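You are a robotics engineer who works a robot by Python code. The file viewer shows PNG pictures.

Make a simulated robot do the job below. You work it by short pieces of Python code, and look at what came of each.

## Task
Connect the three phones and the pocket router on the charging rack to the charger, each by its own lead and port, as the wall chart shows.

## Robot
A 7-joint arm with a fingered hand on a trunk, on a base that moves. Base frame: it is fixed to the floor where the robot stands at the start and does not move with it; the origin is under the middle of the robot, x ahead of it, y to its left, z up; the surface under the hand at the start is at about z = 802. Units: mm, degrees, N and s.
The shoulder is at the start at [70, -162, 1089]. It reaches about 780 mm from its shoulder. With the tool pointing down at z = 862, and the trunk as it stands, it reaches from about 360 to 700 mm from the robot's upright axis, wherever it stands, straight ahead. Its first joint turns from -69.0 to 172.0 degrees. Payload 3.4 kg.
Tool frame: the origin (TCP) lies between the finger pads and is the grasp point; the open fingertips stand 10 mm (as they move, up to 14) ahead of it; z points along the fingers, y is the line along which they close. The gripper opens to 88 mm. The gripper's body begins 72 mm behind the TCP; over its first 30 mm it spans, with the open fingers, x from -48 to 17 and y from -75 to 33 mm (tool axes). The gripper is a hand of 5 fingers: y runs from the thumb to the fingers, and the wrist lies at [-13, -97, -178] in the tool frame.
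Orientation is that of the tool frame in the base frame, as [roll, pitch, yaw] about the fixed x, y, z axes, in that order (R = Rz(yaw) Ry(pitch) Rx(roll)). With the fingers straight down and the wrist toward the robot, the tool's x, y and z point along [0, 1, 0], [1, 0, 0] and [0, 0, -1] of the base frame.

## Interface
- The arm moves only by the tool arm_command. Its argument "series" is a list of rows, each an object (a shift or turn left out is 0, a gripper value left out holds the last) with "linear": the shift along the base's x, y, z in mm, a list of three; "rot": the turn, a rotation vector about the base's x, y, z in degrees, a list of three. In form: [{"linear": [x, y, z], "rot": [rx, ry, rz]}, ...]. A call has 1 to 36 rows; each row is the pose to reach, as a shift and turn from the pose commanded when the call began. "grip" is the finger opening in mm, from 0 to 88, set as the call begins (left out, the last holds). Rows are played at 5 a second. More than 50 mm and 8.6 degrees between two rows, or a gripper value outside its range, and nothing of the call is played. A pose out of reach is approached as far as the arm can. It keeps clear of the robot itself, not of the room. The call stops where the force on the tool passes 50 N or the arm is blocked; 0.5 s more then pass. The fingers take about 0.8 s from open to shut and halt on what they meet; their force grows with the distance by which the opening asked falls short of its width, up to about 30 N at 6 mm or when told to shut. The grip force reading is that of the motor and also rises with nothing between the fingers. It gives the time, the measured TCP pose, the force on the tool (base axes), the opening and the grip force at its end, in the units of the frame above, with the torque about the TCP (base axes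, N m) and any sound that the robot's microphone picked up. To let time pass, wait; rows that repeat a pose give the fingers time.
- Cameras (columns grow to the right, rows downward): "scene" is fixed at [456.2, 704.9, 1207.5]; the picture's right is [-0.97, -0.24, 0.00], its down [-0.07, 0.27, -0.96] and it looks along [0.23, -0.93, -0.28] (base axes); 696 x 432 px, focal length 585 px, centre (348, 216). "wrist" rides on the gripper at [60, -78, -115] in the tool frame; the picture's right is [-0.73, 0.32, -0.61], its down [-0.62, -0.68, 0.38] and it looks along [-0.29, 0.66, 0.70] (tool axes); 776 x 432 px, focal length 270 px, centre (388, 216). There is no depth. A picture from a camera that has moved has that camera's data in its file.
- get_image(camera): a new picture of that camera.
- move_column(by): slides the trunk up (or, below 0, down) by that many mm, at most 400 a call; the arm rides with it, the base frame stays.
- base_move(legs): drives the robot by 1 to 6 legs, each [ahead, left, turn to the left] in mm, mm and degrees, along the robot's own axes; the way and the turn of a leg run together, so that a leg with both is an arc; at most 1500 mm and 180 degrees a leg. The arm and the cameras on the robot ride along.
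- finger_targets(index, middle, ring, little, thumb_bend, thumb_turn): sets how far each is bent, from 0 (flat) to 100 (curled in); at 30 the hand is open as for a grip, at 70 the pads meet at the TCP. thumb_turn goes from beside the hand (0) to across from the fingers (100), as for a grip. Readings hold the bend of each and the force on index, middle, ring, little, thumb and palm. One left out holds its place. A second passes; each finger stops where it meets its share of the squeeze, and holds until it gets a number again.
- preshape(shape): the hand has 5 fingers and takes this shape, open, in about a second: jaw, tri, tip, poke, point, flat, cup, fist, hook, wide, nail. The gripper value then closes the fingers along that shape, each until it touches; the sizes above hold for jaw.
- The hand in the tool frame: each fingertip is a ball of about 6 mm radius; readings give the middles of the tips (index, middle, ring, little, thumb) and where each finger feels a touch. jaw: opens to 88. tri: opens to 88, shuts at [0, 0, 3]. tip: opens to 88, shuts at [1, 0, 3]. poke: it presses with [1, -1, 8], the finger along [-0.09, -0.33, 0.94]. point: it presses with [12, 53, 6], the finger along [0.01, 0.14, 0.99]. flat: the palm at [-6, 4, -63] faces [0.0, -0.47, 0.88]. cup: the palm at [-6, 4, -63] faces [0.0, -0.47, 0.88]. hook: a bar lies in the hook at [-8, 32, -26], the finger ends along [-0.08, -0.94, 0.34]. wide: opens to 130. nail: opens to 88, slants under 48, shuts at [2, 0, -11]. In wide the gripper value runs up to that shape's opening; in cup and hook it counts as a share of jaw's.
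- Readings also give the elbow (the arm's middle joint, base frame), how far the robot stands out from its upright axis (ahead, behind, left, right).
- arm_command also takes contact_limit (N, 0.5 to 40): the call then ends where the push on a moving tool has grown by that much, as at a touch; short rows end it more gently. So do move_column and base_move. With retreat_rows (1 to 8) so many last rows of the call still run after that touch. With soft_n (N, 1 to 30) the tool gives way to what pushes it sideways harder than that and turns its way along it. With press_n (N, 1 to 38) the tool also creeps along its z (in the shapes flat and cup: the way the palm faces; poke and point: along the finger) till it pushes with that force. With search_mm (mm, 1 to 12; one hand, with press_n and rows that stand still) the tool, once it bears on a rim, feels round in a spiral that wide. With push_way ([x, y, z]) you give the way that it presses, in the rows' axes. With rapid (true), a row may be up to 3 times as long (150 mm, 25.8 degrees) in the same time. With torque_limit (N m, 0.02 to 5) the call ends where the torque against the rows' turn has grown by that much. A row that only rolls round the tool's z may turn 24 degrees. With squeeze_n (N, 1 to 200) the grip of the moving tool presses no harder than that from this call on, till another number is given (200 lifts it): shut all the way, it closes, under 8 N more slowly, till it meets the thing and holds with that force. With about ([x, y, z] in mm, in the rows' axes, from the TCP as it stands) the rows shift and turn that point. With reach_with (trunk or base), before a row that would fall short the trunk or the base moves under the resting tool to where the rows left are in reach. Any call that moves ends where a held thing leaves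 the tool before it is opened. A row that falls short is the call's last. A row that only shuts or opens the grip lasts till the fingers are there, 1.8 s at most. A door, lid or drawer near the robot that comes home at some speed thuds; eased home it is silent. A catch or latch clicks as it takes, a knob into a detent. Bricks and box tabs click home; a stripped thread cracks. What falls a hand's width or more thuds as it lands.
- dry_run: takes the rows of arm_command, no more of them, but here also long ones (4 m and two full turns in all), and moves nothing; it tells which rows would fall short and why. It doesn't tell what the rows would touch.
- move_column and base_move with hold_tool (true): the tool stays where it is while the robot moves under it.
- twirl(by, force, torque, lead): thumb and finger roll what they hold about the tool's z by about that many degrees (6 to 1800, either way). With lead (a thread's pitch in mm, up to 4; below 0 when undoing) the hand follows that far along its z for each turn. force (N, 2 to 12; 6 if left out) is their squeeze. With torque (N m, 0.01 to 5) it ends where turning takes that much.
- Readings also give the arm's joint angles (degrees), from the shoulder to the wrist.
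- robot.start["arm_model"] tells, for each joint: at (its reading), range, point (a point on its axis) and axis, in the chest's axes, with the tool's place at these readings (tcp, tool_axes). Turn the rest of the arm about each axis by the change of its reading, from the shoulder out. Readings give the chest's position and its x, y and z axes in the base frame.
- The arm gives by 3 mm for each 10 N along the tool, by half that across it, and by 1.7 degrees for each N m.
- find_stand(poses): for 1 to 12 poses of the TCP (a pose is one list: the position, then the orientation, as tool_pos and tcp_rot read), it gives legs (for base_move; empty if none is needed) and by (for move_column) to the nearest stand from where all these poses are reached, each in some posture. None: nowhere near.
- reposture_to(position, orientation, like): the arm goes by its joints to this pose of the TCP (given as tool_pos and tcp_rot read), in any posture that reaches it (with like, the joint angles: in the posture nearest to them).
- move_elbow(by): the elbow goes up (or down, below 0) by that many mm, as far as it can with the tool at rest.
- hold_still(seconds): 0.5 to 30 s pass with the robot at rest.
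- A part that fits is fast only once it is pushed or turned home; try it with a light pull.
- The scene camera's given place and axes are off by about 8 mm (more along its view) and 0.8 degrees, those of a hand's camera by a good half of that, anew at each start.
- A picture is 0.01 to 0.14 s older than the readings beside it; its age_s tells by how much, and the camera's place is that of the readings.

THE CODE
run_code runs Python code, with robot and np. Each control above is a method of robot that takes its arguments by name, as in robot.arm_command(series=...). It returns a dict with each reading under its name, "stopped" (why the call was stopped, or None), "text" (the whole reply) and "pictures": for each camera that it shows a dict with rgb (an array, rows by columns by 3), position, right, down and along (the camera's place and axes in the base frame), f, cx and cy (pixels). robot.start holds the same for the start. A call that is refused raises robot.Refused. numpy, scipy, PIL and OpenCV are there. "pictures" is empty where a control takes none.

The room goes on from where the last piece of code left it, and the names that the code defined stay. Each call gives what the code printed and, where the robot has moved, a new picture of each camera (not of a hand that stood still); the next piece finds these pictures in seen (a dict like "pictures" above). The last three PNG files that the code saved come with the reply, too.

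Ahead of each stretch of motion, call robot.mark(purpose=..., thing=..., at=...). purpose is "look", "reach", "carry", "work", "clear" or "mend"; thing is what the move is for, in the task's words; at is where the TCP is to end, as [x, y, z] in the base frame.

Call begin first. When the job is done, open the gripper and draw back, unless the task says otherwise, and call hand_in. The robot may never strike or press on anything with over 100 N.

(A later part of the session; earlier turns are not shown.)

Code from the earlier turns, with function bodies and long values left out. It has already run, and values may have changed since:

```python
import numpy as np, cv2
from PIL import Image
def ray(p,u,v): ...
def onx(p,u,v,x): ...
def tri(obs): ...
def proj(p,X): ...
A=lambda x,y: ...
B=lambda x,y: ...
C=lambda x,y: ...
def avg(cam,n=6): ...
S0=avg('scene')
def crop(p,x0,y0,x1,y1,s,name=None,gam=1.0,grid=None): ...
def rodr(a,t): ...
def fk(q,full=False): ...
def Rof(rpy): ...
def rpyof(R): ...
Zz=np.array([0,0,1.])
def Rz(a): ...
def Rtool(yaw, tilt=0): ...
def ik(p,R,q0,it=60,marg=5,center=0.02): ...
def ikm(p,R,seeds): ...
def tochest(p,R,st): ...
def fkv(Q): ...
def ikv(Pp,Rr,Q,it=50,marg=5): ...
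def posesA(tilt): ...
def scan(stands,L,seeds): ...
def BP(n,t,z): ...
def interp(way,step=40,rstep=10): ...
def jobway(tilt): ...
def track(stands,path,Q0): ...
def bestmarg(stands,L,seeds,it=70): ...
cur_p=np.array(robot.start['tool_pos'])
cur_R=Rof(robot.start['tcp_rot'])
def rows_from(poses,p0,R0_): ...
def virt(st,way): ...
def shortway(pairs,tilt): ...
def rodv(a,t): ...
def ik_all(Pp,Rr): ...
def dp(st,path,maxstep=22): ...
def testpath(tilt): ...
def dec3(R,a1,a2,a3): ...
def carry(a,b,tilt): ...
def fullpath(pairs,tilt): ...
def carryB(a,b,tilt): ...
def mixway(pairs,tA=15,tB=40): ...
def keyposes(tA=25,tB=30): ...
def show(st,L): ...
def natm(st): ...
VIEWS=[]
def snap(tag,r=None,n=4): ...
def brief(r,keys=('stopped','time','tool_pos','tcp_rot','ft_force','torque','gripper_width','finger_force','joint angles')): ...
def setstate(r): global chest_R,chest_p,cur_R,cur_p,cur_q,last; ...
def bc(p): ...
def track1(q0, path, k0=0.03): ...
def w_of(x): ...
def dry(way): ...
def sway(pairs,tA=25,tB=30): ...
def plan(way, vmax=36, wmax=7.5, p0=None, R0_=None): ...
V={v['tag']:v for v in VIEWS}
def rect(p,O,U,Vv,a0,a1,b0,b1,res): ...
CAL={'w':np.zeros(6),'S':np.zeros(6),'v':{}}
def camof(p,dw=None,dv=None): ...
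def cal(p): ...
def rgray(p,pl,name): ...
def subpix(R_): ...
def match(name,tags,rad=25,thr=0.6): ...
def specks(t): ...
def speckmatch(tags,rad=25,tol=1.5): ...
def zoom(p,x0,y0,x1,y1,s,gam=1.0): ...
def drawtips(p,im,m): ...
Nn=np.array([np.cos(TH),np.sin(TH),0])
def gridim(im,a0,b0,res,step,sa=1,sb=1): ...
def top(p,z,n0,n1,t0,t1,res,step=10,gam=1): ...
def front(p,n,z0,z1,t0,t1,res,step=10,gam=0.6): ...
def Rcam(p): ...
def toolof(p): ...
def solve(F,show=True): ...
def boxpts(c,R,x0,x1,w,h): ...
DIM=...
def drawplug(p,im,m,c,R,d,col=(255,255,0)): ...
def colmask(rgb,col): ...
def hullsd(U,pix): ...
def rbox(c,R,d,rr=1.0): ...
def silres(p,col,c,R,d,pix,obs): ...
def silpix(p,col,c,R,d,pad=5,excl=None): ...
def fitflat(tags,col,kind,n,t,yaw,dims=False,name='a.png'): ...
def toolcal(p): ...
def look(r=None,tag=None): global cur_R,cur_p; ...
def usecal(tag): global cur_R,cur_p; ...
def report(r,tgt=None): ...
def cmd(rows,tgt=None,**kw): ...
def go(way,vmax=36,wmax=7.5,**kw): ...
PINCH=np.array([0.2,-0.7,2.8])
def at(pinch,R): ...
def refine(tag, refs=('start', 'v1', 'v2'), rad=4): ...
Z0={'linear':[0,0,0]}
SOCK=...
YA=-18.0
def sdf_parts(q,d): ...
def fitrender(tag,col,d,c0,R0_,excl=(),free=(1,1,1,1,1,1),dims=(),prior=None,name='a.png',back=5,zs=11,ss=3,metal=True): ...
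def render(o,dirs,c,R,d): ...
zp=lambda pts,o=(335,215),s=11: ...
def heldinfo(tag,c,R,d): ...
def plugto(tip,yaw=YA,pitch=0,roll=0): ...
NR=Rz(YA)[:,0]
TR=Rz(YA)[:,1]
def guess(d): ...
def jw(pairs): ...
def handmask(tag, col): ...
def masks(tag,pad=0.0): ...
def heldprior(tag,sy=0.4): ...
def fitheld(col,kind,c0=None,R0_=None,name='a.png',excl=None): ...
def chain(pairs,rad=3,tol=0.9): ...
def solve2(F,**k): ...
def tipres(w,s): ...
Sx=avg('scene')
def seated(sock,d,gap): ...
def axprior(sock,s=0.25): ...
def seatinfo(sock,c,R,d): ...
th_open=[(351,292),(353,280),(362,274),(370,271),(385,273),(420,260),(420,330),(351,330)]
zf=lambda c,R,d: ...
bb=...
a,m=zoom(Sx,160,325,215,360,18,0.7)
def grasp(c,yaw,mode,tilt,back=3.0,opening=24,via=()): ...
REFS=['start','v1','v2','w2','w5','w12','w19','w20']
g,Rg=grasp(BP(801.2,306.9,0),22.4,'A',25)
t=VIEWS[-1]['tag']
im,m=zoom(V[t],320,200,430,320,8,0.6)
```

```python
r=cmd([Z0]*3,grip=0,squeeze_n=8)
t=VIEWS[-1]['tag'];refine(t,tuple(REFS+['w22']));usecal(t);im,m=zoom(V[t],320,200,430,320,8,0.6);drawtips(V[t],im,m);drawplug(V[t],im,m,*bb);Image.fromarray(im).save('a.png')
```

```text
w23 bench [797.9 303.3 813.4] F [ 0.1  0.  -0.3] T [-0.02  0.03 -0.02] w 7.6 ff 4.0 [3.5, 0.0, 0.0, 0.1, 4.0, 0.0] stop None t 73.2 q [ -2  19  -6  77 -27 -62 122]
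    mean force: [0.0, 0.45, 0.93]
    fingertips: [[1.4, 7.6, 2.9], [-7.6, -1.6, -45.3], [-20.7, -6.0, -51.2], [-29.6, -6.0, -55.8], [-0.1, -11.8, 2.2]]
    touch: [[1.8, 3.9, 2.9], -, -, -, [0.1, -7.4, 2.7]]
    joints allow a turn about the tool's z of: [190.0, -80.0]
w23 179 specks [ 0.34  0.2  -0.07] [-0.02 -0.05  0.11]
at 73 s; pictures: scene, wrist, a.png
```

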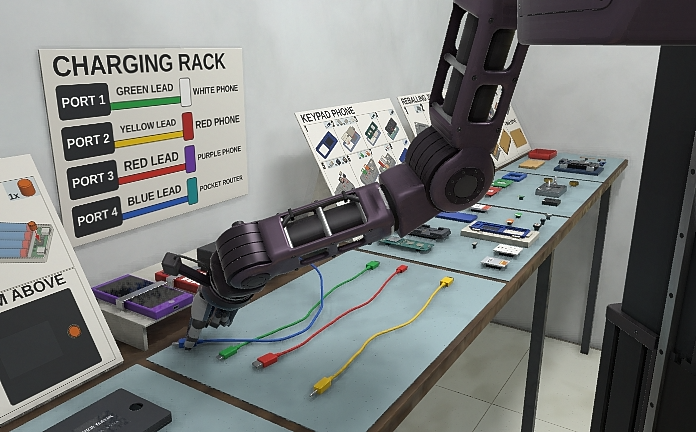

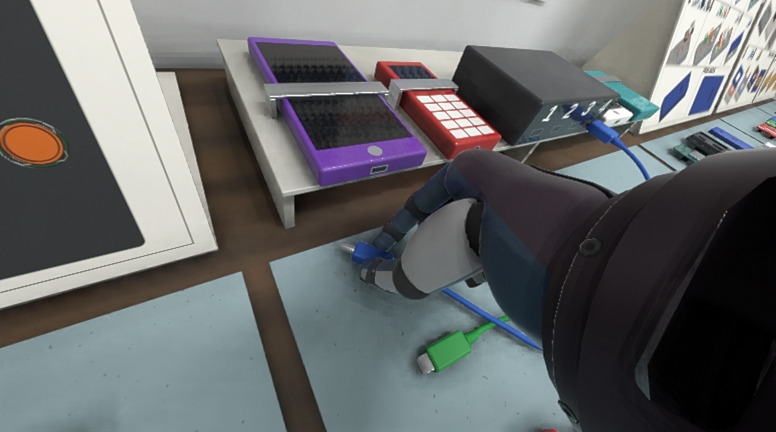

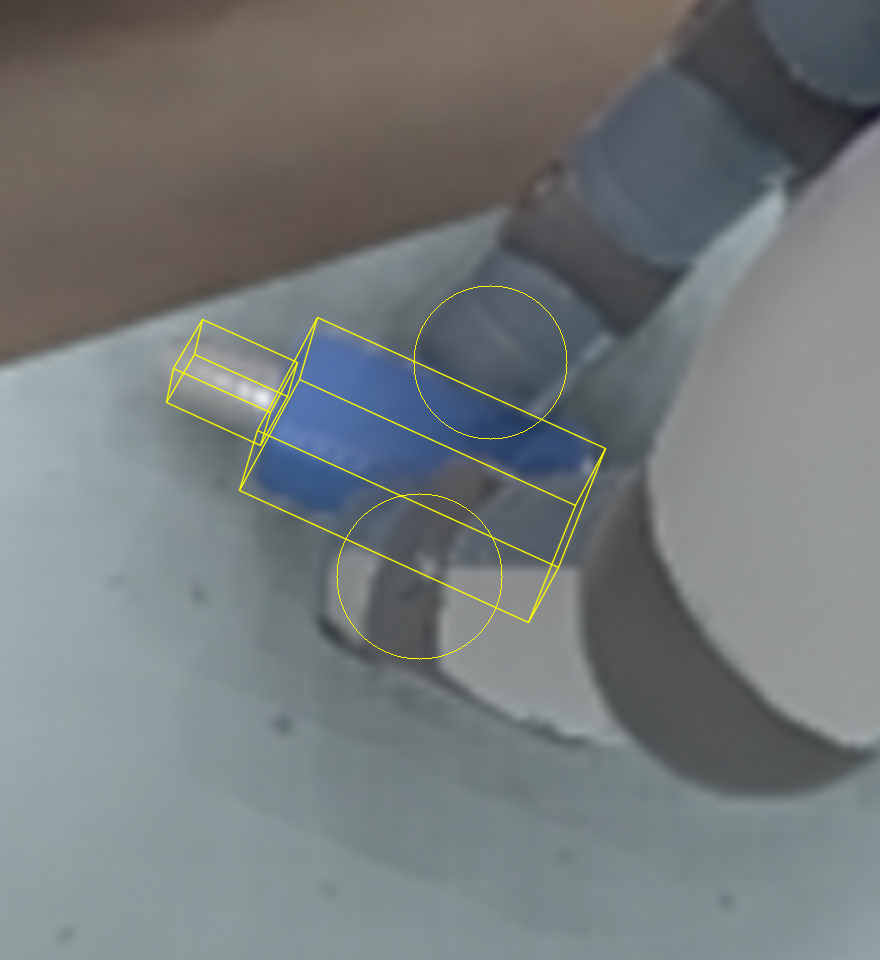

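```python
TIPT,RPT=heldinfo('w23',*bb[:2],DIM['B'])
Image.fromarray(np.vstack([front(x,831,838,862,-130,25,0.1,10,0.6) for x in(V['v2'],V['w1'],V['w19'],V['start'],S0)])).save('b.png')
p0=cur_p+cur_R@PINCH;Ra=Rtool(YA,25)
robot.mark(purpose='carry',thing='blue lead, round plug',at=[float(x) for x in BP(816,-99,856)])
r=go([at(p0+18*Zz-5*Nn,cur_R),at(BP(765,220,875),Rtool(5,25)),at(BP(762,60,893),Rtool(-14,25)),at(BP(760,-50,878),Ra),at(BP(768,-99,853),Ra)],vmax=32,wmax=7)
t=VIEWS[-1]['tag'];refine(t,tuple(REFS));usecal(t)
im,m=zoom(V[t],290,170,430,310,7,0.6);drawtips(V[t],im,m);drawplug(V[t],im,m,*guess(DIM['B']),DIM['B']);Image.fromarray(im).save('a.png')
```

```text
finger balls in plug axes [-1.4 -8.7  4.1] [-3.1 10.7  4. ]
roll,pitch(+nose down),yaw vs rack [ 0.   0.  40.4] tip [816.4 320.1 807.3]
w24 err [-0.  -1.   1.3] [-0.2 -0.   0.1] bench [ 766.6 -100.7  856.8] F [ 0.4 -0.1 -0.2] T [ 0.01 -0.01 -0.01] w 7.8 ff 3.5 [3.9, 0.0, 0.0, 0.0, 4.1, 0.0] stop None t 76.9 q [-24  22  48  75 -10 -55 110]
    fingertips: [[0.9, 8.8, 2.8], [-7.2, -1.6, -48.8], [-20.9, -3.7, -55.3], [-30.7, -4.2, -59.4], [0.5, -10.8, 1.8]]
    touch: [[1.3, 5.2, 1.7], -, -, -, [0.6, -6.2, 1.9]]
    joints allow a turn about the tool's z of: [100.0, -120.0]
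w24 156 specks [0.37 0.6  0.11] [ 0.03 -0.04  0.04]
at 77 s; pictures: scene, wrist, b.png, a.png
```

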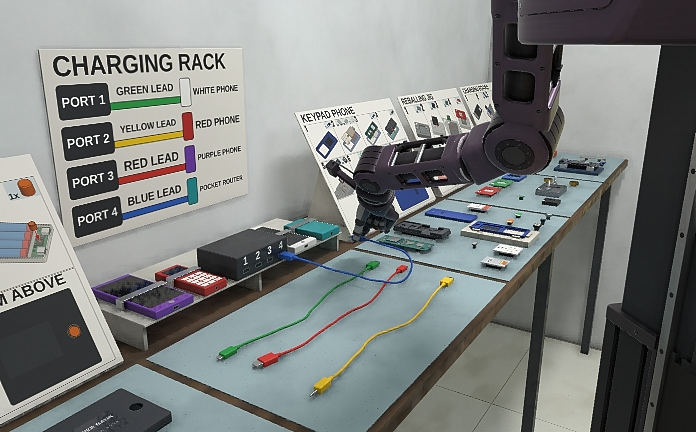

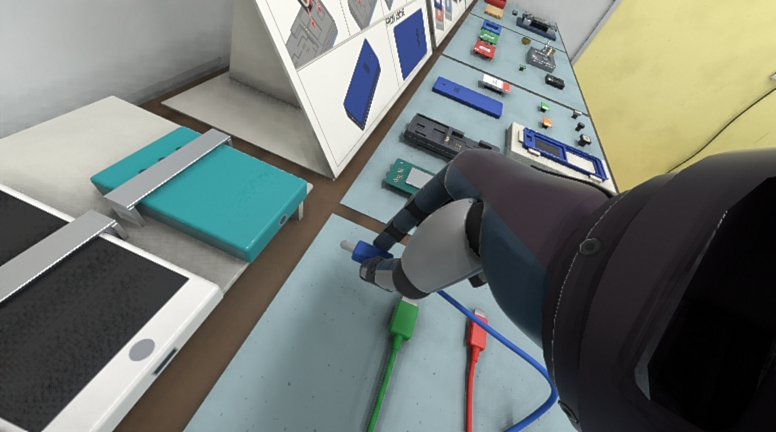

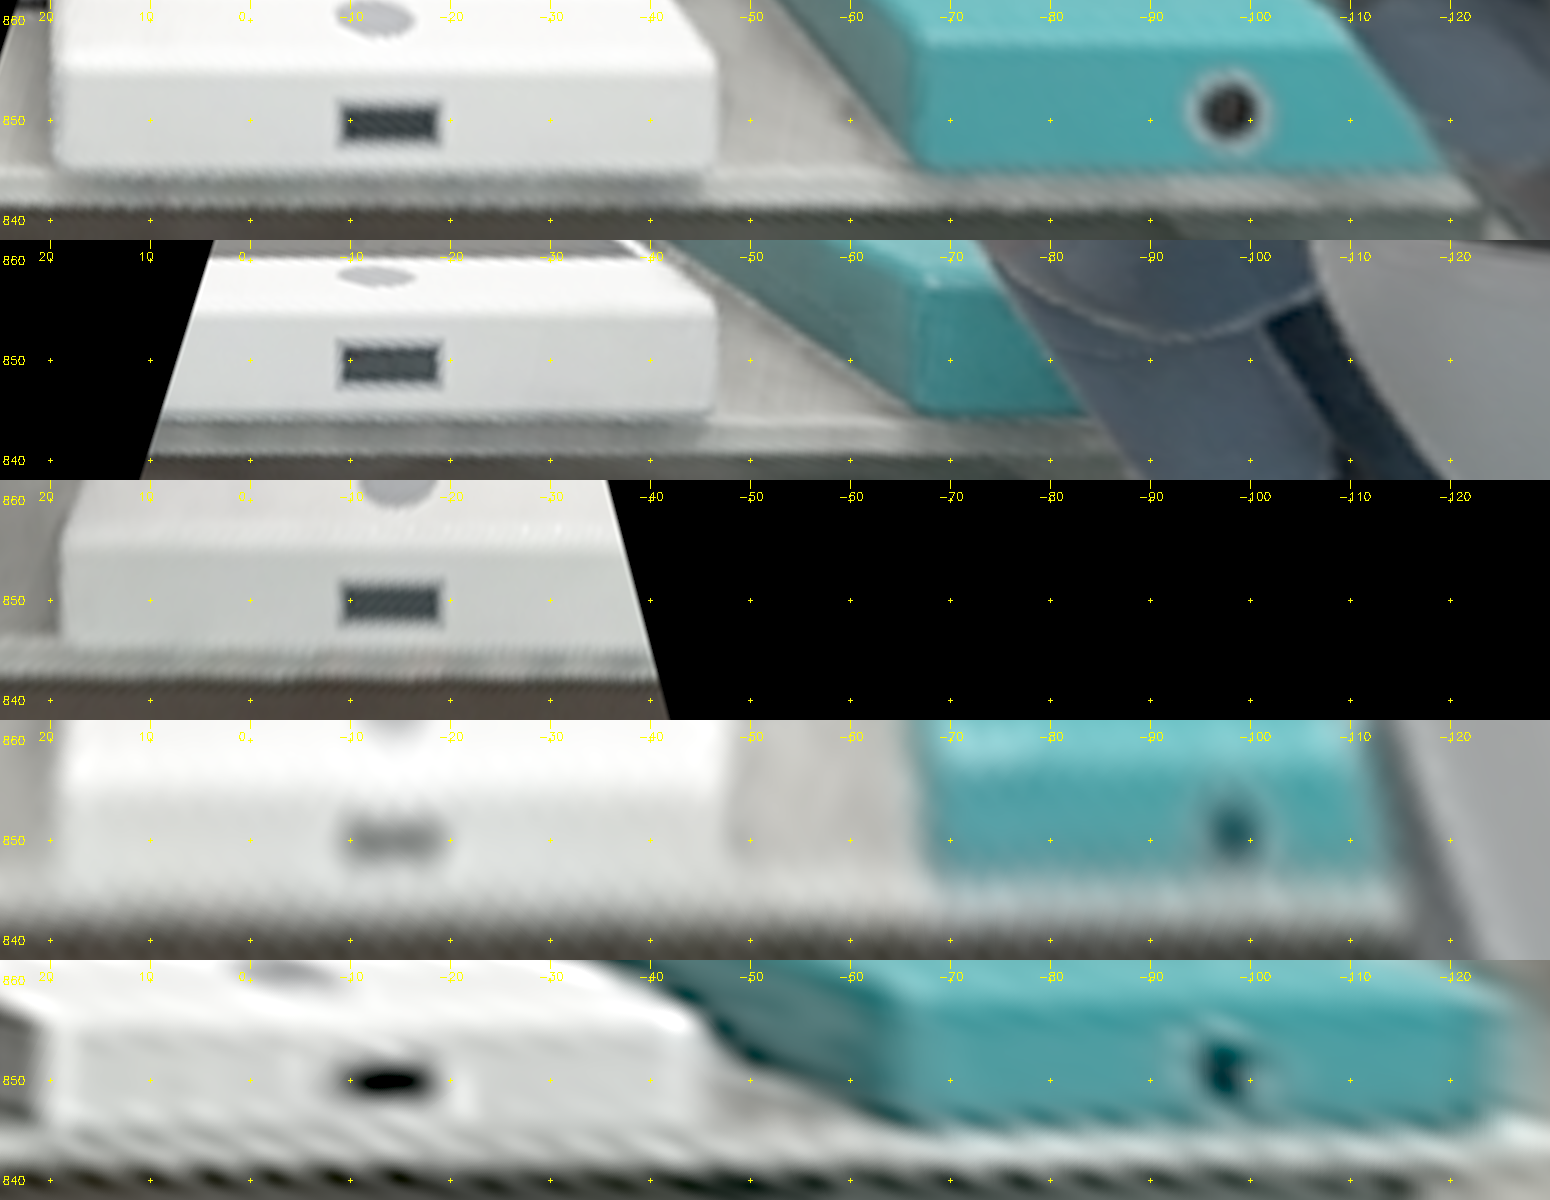

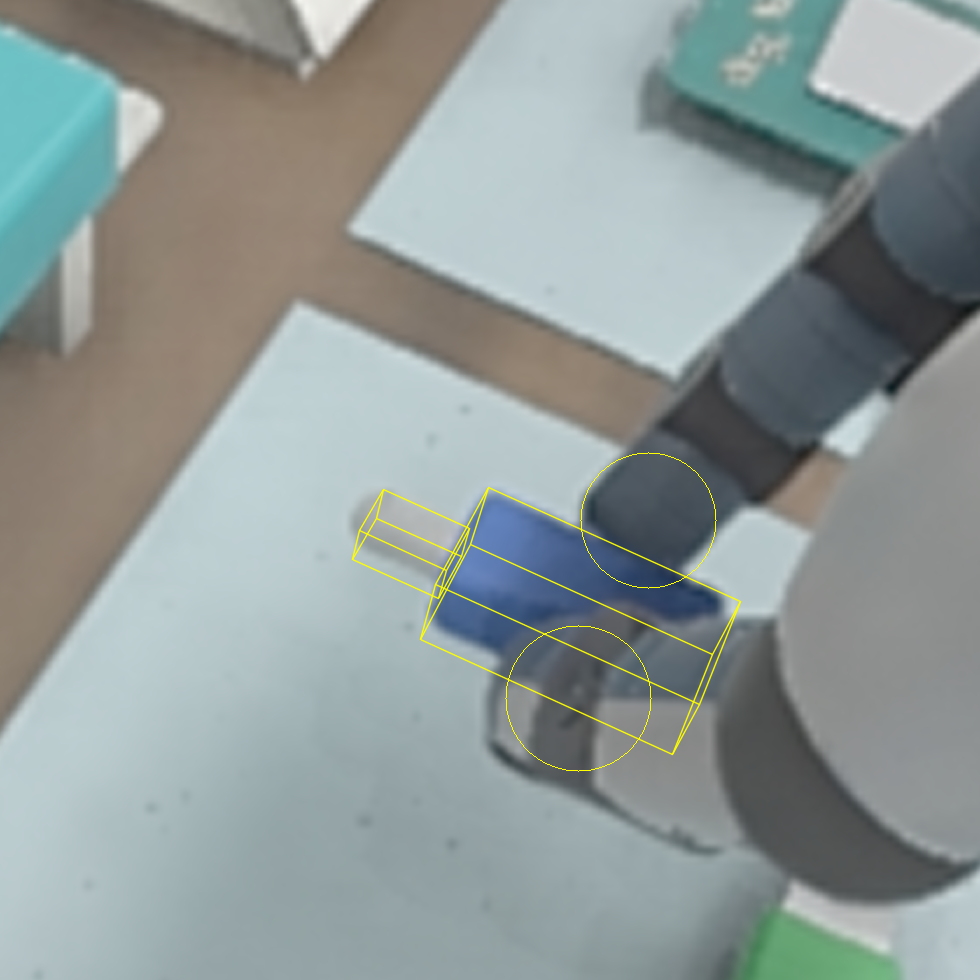

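```python
SOCK.update(white=[831.0,-14.0,849.6],router=[830.8,-97.8,850.9])
def drawsock(p,im,m,sock,w,hh,round_=False):
    cc=cal(p);s=BP(*SOCK[sock])
    pts_=[s+TR*w/2*np.cos(a)+Zz*hh/2*np.sin(a) for a in np.linspace(0,2*np.pi,24)] if round_ else [s+TR*a*w/2+Zz*b*hh/2 for a,b in[(1,1),(1,-1),(-1,-1),(-1,1)]]
    cv2.polylines(im,[np.array([m(proj(cc,x)) for x in pts_])],True,(255,0,255),1,cv2.LINE_AA)
a,m=zoom(V['w24'],265,200,305,240,14,0.7);drawsock(V['w24'],a,m,'router',8,8,True)
b,m=zoom(V['w24'],145,342,185,382,14,0.7);drawsock(V['w24'],b,m,'white',10,4);Image.fromarray(np.hstack([a,b])).save('b.png')
sr=BP(*SOCK['router'])
r=go([plugto(sr-4.5*NR)],vmax=14,wmax=3)
t=VIEWS[-1]['tag'];refine(t,tuple(REFS+['w24']));usecal(t);print('tip',bc(cur_p+cur_R@TIPT))
im,m=zoom(V[t],315,215,405,295,10,0.6);i0=im.copy();drawplug(V[t],im,m,*guess(DIM['B']),DIM['B']);drawsock(V[t],im,m,'router',8,8,True);Image.fromarray(np.hstack([i0,im])).save('a.png')
```

```text
w25 err [-0.8 -0.9 -1.4] [ 0.2  0.  -0.2] bench [801.2 -99.7 855.6] F [0.6 0.5 0.8] T [0.   0.   0.01] w 6.9 ff 3.4 [3.5, 0.0, 0.0, 0.0, 3.6, 0.0] stop None t 78.2 q [-19  26  47  67 -10 -54 109]
    fingertips: [[0.8, 7.7, 3.2], [-6.8, -1.6, -47.5], [-20.0, -5.4, -52.6], [-31.7, -6.1, -57.1], [0.5, -10.8, 1.8]]
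    touch: [[1.0, 4.0, 2.8], -, -, -, [0.4, -6.7, 3.1]]
    joints allow a turn about the tool's z of: [70.0, -110.0]
w25 151 specks [0.82 0.95 0.71] [-0.02  0.06  0.15]
tip [826.38 -97.81 850.26]
at 78 s; pictures: scene, wrist, b.png, a.png
```

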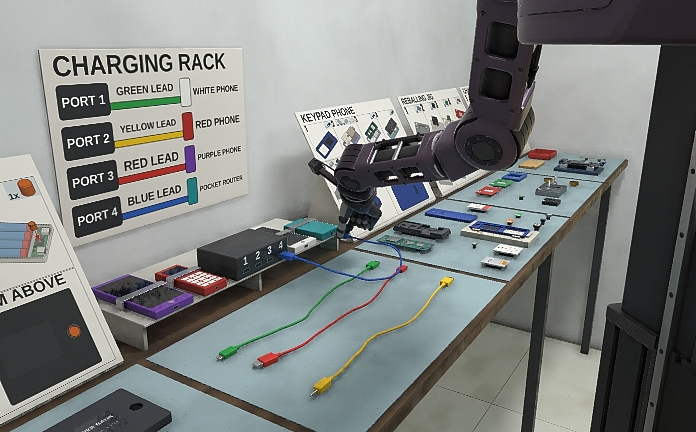

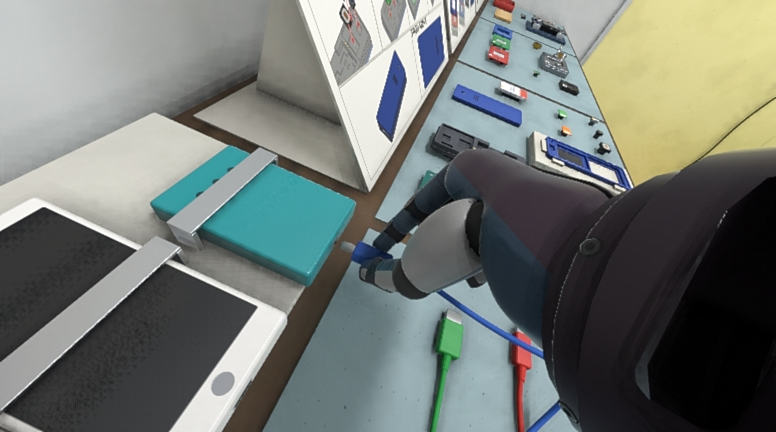

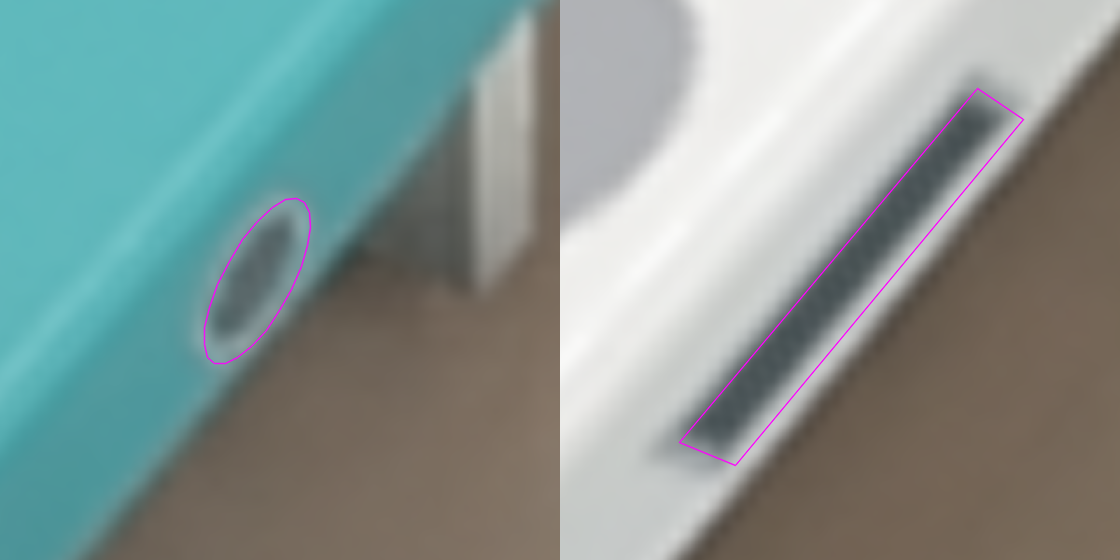

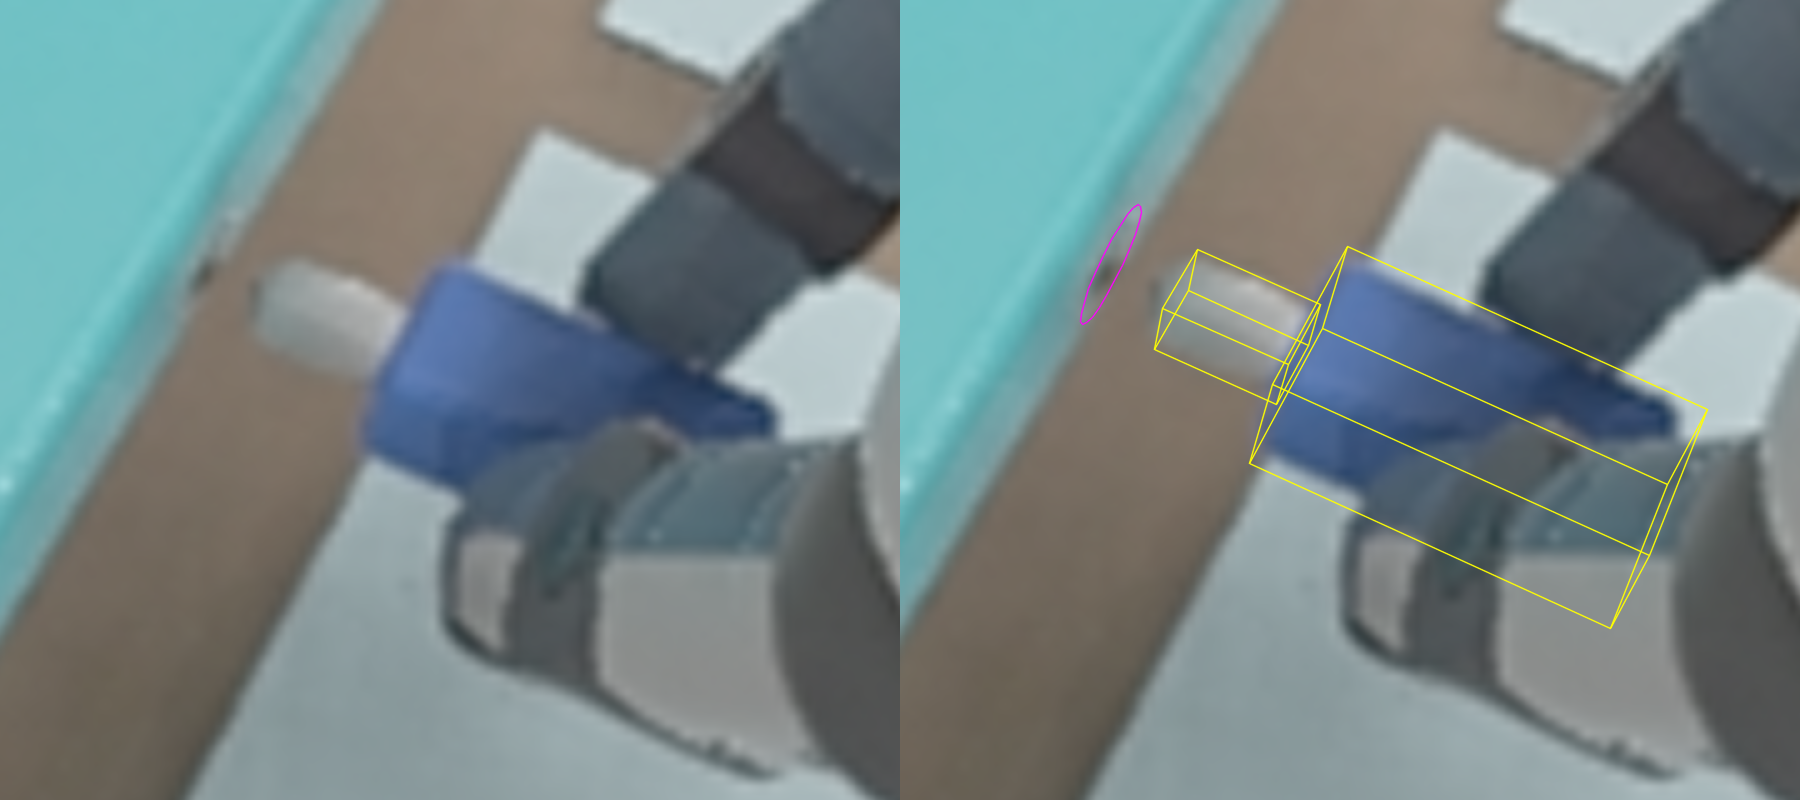

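```python
def slide(sock,depth,off=(0,0),step=1.6,**kw):
    s=BP(*SOCK[sock])+off[0]*TR+off[1]*Zz;b=plugto(s+depth*NR);L_=(b[0]-cur_p)@NR;k=int(np.ceil(L_/step))
    rows=rows_from([(b[0]-NR*L_*(1-i/k),b[1]) for i in range(1,k+1)],cur_p,cur_R)
    r=cmd(rows,b,**kw);t=VIEWS[-1]['tag'];refine(t,tuple(REFS));usecal(t);print('tip (if held as before)',bc(cur_p+cur_R@TIPT),SOCK[sock]);return t
def showA(t,kind,sock,w,hh,rnd,name='a.png'):
    im,m=zoom(V[t],315,215,405,295,10,0.6);i0=im.copy();drawplug(V[t],im,m,*guess(DIM[kind]),DIM[kind]);drawsock(V[t],im,m,sock,w,hh,rnd);Image.fromarray(np.hstack([i0,im])).save(name)
REFS.append('w24')
robot.mark(purpose='work',thing='blue lead, pocket router',at=[float(x) for x in plugto(sr+8*NR)[0]])
t=slide('router',9.5,(0.25,-0.3),contact_limit=4);showA(t,'B','router',8,8,True)
```

```text
w26 err [-7.  -1.2 -2.9] [ 0.1  0.1 -0.2] bench [809.  -99.8 853.8] F [-2.  -0.4 -0.2] T [-0.01 -0.01  0.01] w 5.8 ff 7.8 [7.2, 0.1, 0.1, 0.0, 6.7, 0.0] stop stopped in row 9: the force on the tool changed by as much as was asked; the commanded pose now lies on the row's line, as far along as the tool got t 80.5 q [-17  28  46  65 -10 -53 109]
    fingertips: [[2.3, 8.0, 4.1], [-7.6, -1.9, -48.7], [-20.5, -4.6, -54.1], [-30.4, -5.1, -59.3], [-0.3, -10.8, 1.6]]
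    touch: [[2.0, 4.6, 4.3], -, -, -, [0.5, -6.0, 1.8]]
    joints allow a turn about the tool's z of: [70.0, -110.0]
    stopped in row 9: the force on the tool changed by as much as was asked; the commanded pose now lies on the row's line, as far along as the tool got
w26 127 specks [0.27 0.54 1.57] [0.03 0.01 0.13]
tip (if held as before) [833.72 -98.19 849.2 ] [830.8, -97.8, 850.9]
at 80 s; pictures: scene, wrist, a.png
```

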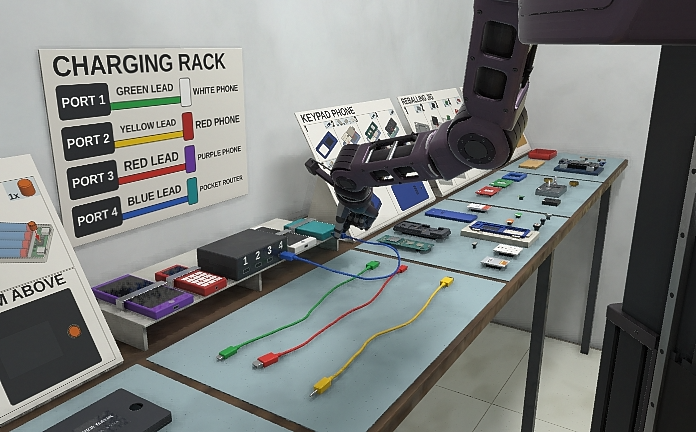

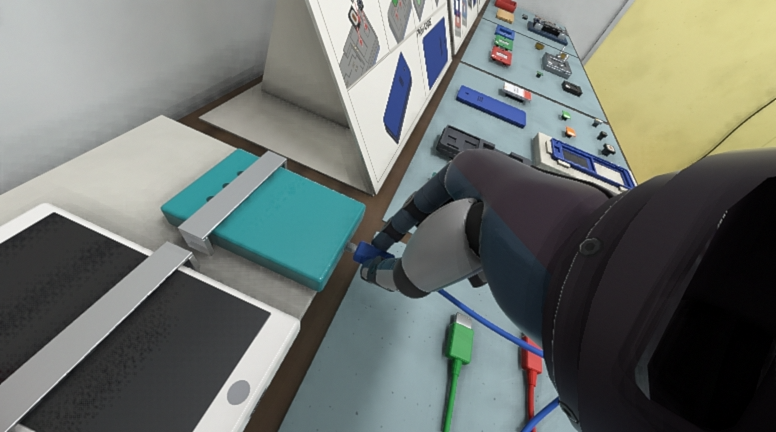

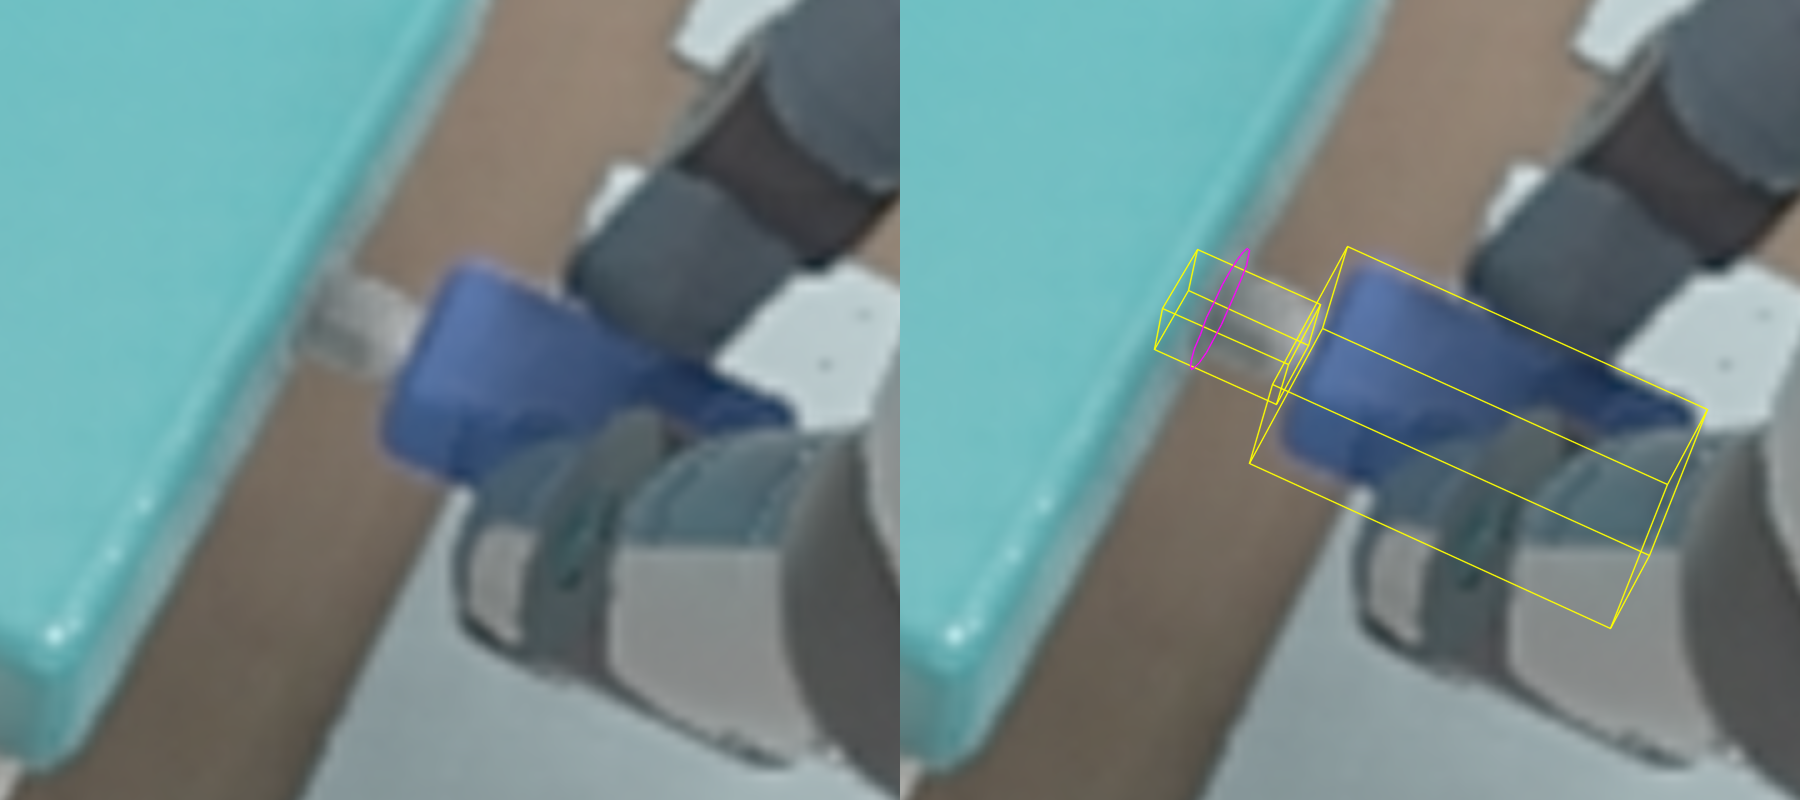

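```python
d=1.3*Zz+0.4*TR
rows=rows_from([(cur_p+d*0.5,cur_R),(cur_p+d+0.8*NR,cur_R)]+[(cur_p+d+(0.8+1.5*k)*NR,cur_R) for k in range(1,9)],cur_p,cur_R)
r=cmd(rows,contact_limit=10,squeeze_n=24)
t=VIEWS[-1]['tag'];refine(t,tuple(REFS));usecal(t);print('tip (if held as before)',bc(cur_p+cur_R@TIPT));showA(t,'B','router',8,8,True)
```

```text
w27 bench [812.8 -99.2 855.1] F [-5.7 -1.9 -0.6] T [-0.04 -0.   -0.06] w 4.3 ff 24.4 [23.9, 0.1, 0.1, 0.1, 22.0, 0.1] stop stopped in row 10: the force on the tool changed by as much as was asked; the commanded pose now lies on the row's line, as far along as the tool got t 82.9 q [-16  28  46  64 -11 -54 109]
    fingertips: [[1.8, 8.0, 2.3], [-7.6, -1.9, -48.7], [-21.7, -3.9, -54.6], [-30.4, -5.1, -59.3], [-0.4, -8.6, 2.5]]
    touch: [[1.1, 5.0, 2.6], -, -, -, [-0.9, -5.8, 2.2]]
    joints allow a turn about the tool's z of: [70.0, -110.0]
    stopped in row 10: the force on the tool changed by as much as was asked; the commanded pose now lies on the row's line, as far along as the tool got
w27 106 specks [0.32 0.32 1.22] [0.   0.03 0.04]
tip (if held as before) [837.38 -98.11 849.95]
at 83 s; pictures: scene, wrist, a.png
```

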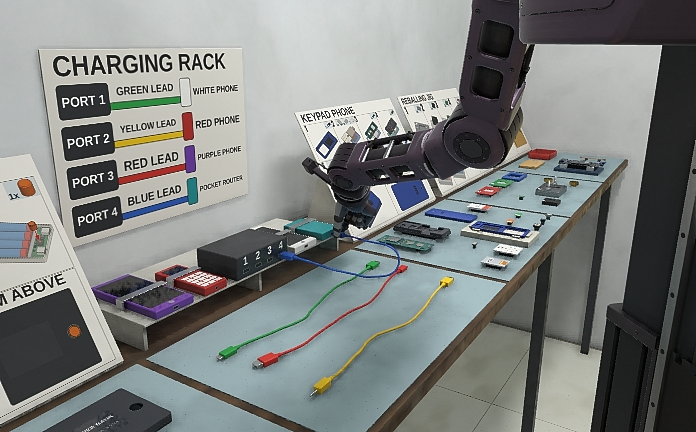

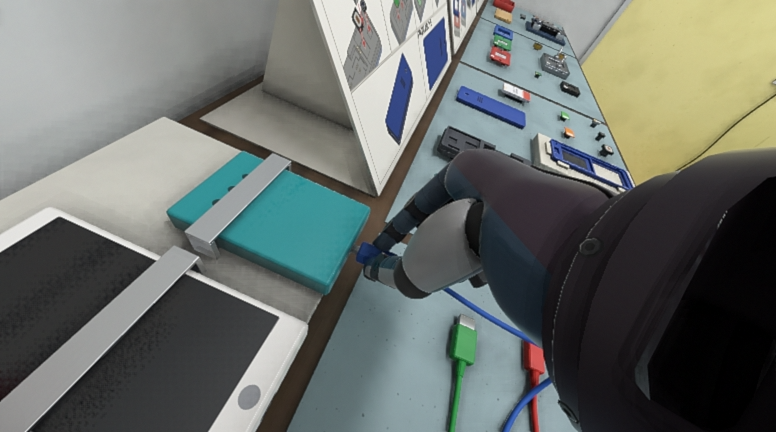

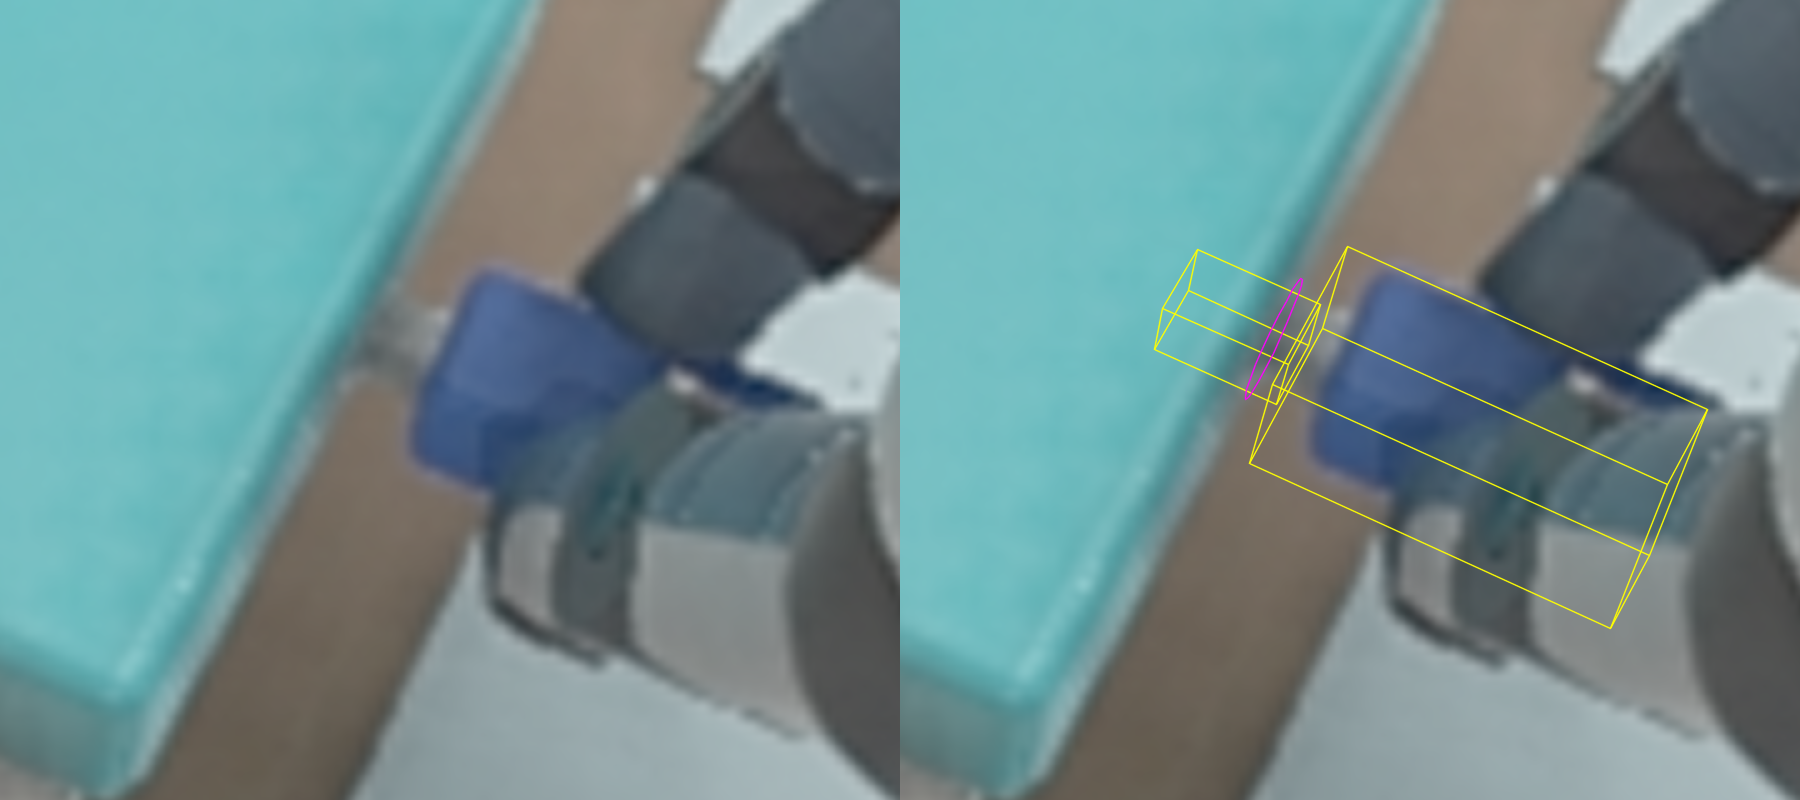

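```python
d=0.6*Zz-0.4*TR
rows=rows_from([(cur_p+d*min(1,k/2)+2.2*k*NR,cur_R) for k in range(1,8)],cur_p,cur_R)
r=cmd(rows,contact_limit=14,squeeze_n=200)
t=VIEWS[-1]['tag'];refine(t,tuple(REFS));usecal(t);print('tip (if held as before)',bc(cur_p+cur_R@TIPT));showA(t,'B','router',8,8,True)
```

```text
w28 bench [822.2 -99.4 856.8] F [-16.5   0.6   3.1] T [-0.02  0.05 -0.19] w 4.2 ff 30.2 [24.5, 0.1, 0.0, 0.0, 27.5, 0.0] stop None t 84.8 q [-14  30  46  60 -11 -53 109]
    fingertips: [[1.0, 9.2, 3.3], [-7.6, -1.9, -48.7], [-21.7, -3.9, -54.6], [-30.4, -5.1, -59.3], [-9.6, -5.8, -0.2]]
    touch: [[0.3, 5.9, 2.5], -, -, -, [-9.3, -3.0, -0.2]]
    joints allow a turn about the tool's z of: [60.0, -100.0]
w28 108 specks [0.82 0.79 0.54] [ 0.01 -0.03  0.08]
tip (if held as before) [847.47 -97.88 851.02]
at 85 s; pictures: scene, wrist, a.png
```

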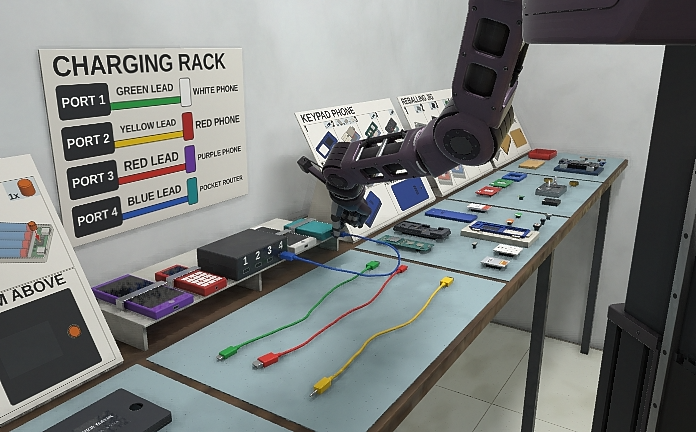

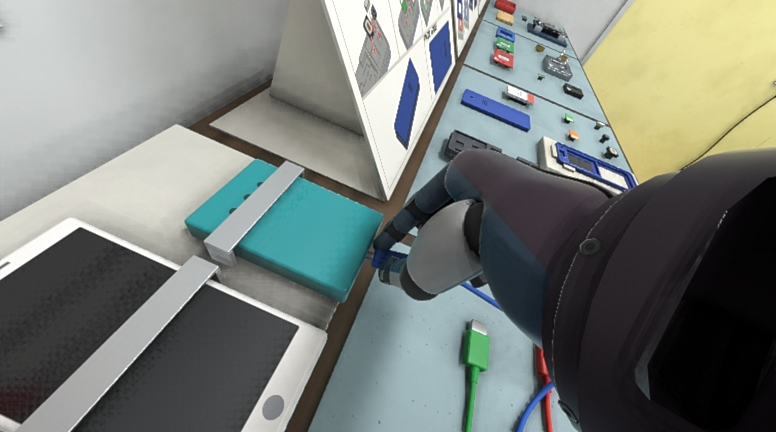

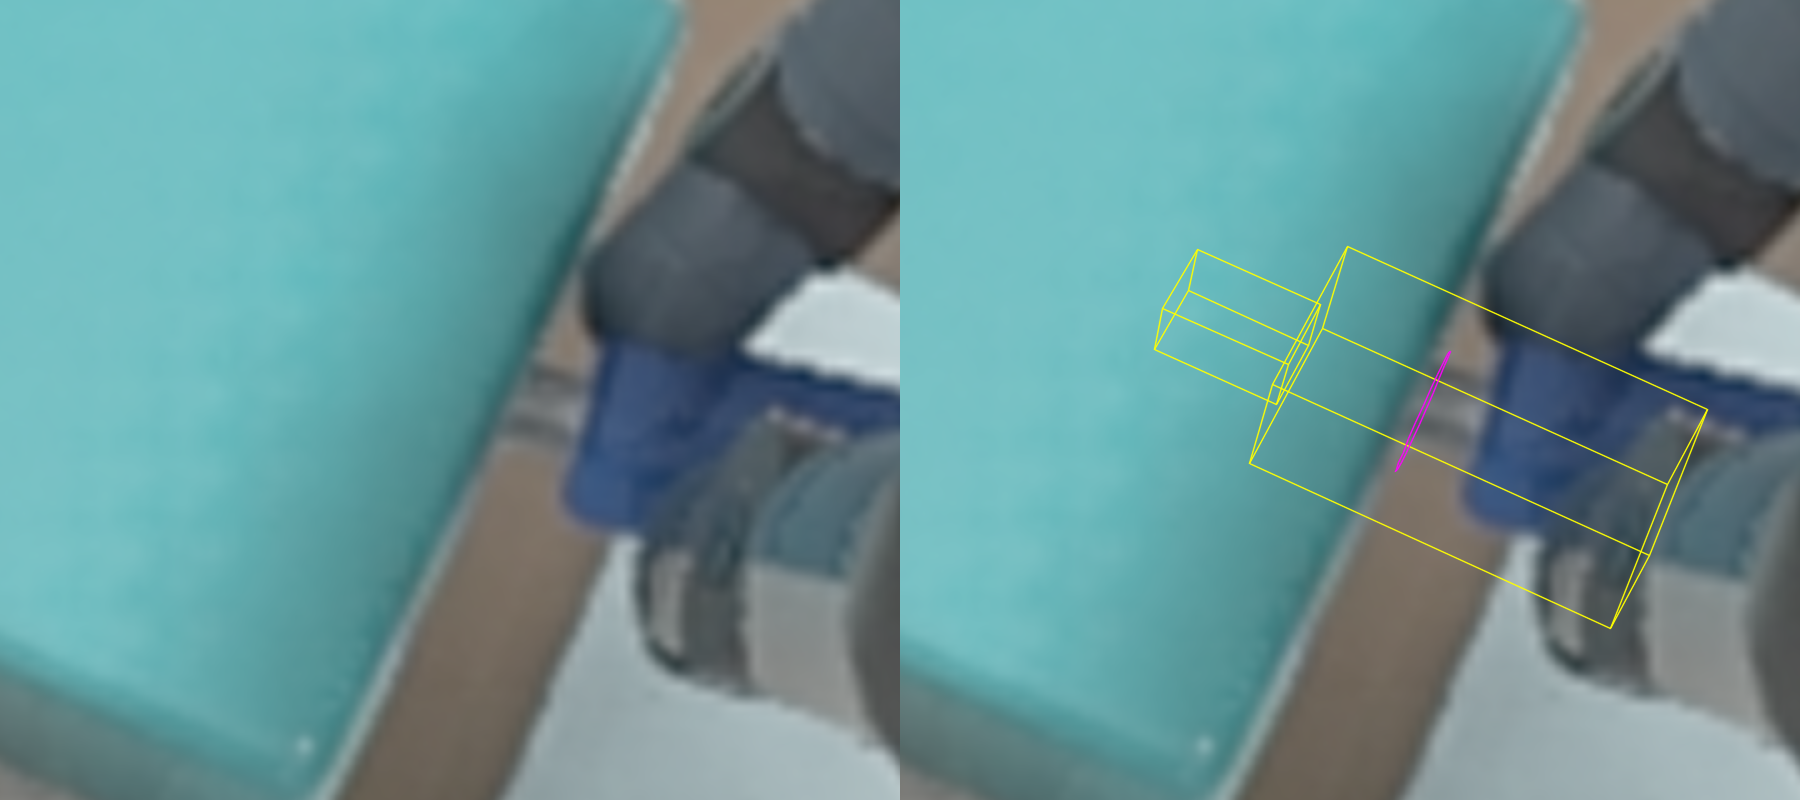

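```python
rows=rows_from([(cur_p-x*NR,cur_R) for x in(2,4.5,7,9,9)],cur_p,cur_R)
r=cmd(rows)
t=VIEWS[-1]['tag'];refine(t,tuple(REFS));usecal(t);print('tip (if held as before)',bc(cur_p+cur_R@TIPT))
def showseat(t,kind,sock,gap,name='a.png',s=10,half=45,gam=0.6):
    hs=seated(sock,DIM[kind],gap);u=proj(cal(V[t]),hs[0]+6*NR).round();im,m=zoom(V[t],u[0]-half,u[1]-40,u[0]+half,u[1]+40,s,gam);i0=im.copy();drawplug(V[t],im,m,*hs);Image.fromarray(np.hstack([i0,im])).save(name)
showseat(t,'B','router',3.0);showseat('w28','B','router',3.0,'b.png')
```

```text
w29 bench [821.1 -99.  857.5] F [-5.  -0.   0.6] T [ 0.01  0.   -0.14] w 4.1 ff 30.6 [27.8, 0.0, 0.0, 0.0, 27.9, 0.1] stop None t 86.0 q [-15  29  46  62 -11 -53 109]
    fingertips: [[1.0, 9.2, 3.3], [-7.6, -1.9, -48.7], [-21.7, -3.9, -54.6], [-30.4, -5.1, -59.3], [-6.9, -5.8, 0.1]]
    touch: [[1.0, 7.0, 2.9], -, -, -, [-6.3, -3.4, -0.4]]
    joints allow a turn about the tool's z of: [60.0, -100.0]
w29 120 specks [-0.32  0.59  0.43] [0.01 0.02 0.04]
tip (if held as before) [845.07 -97.53 851.82]
at 86 s; pictures: scene, wrist, a.png, b.png
```

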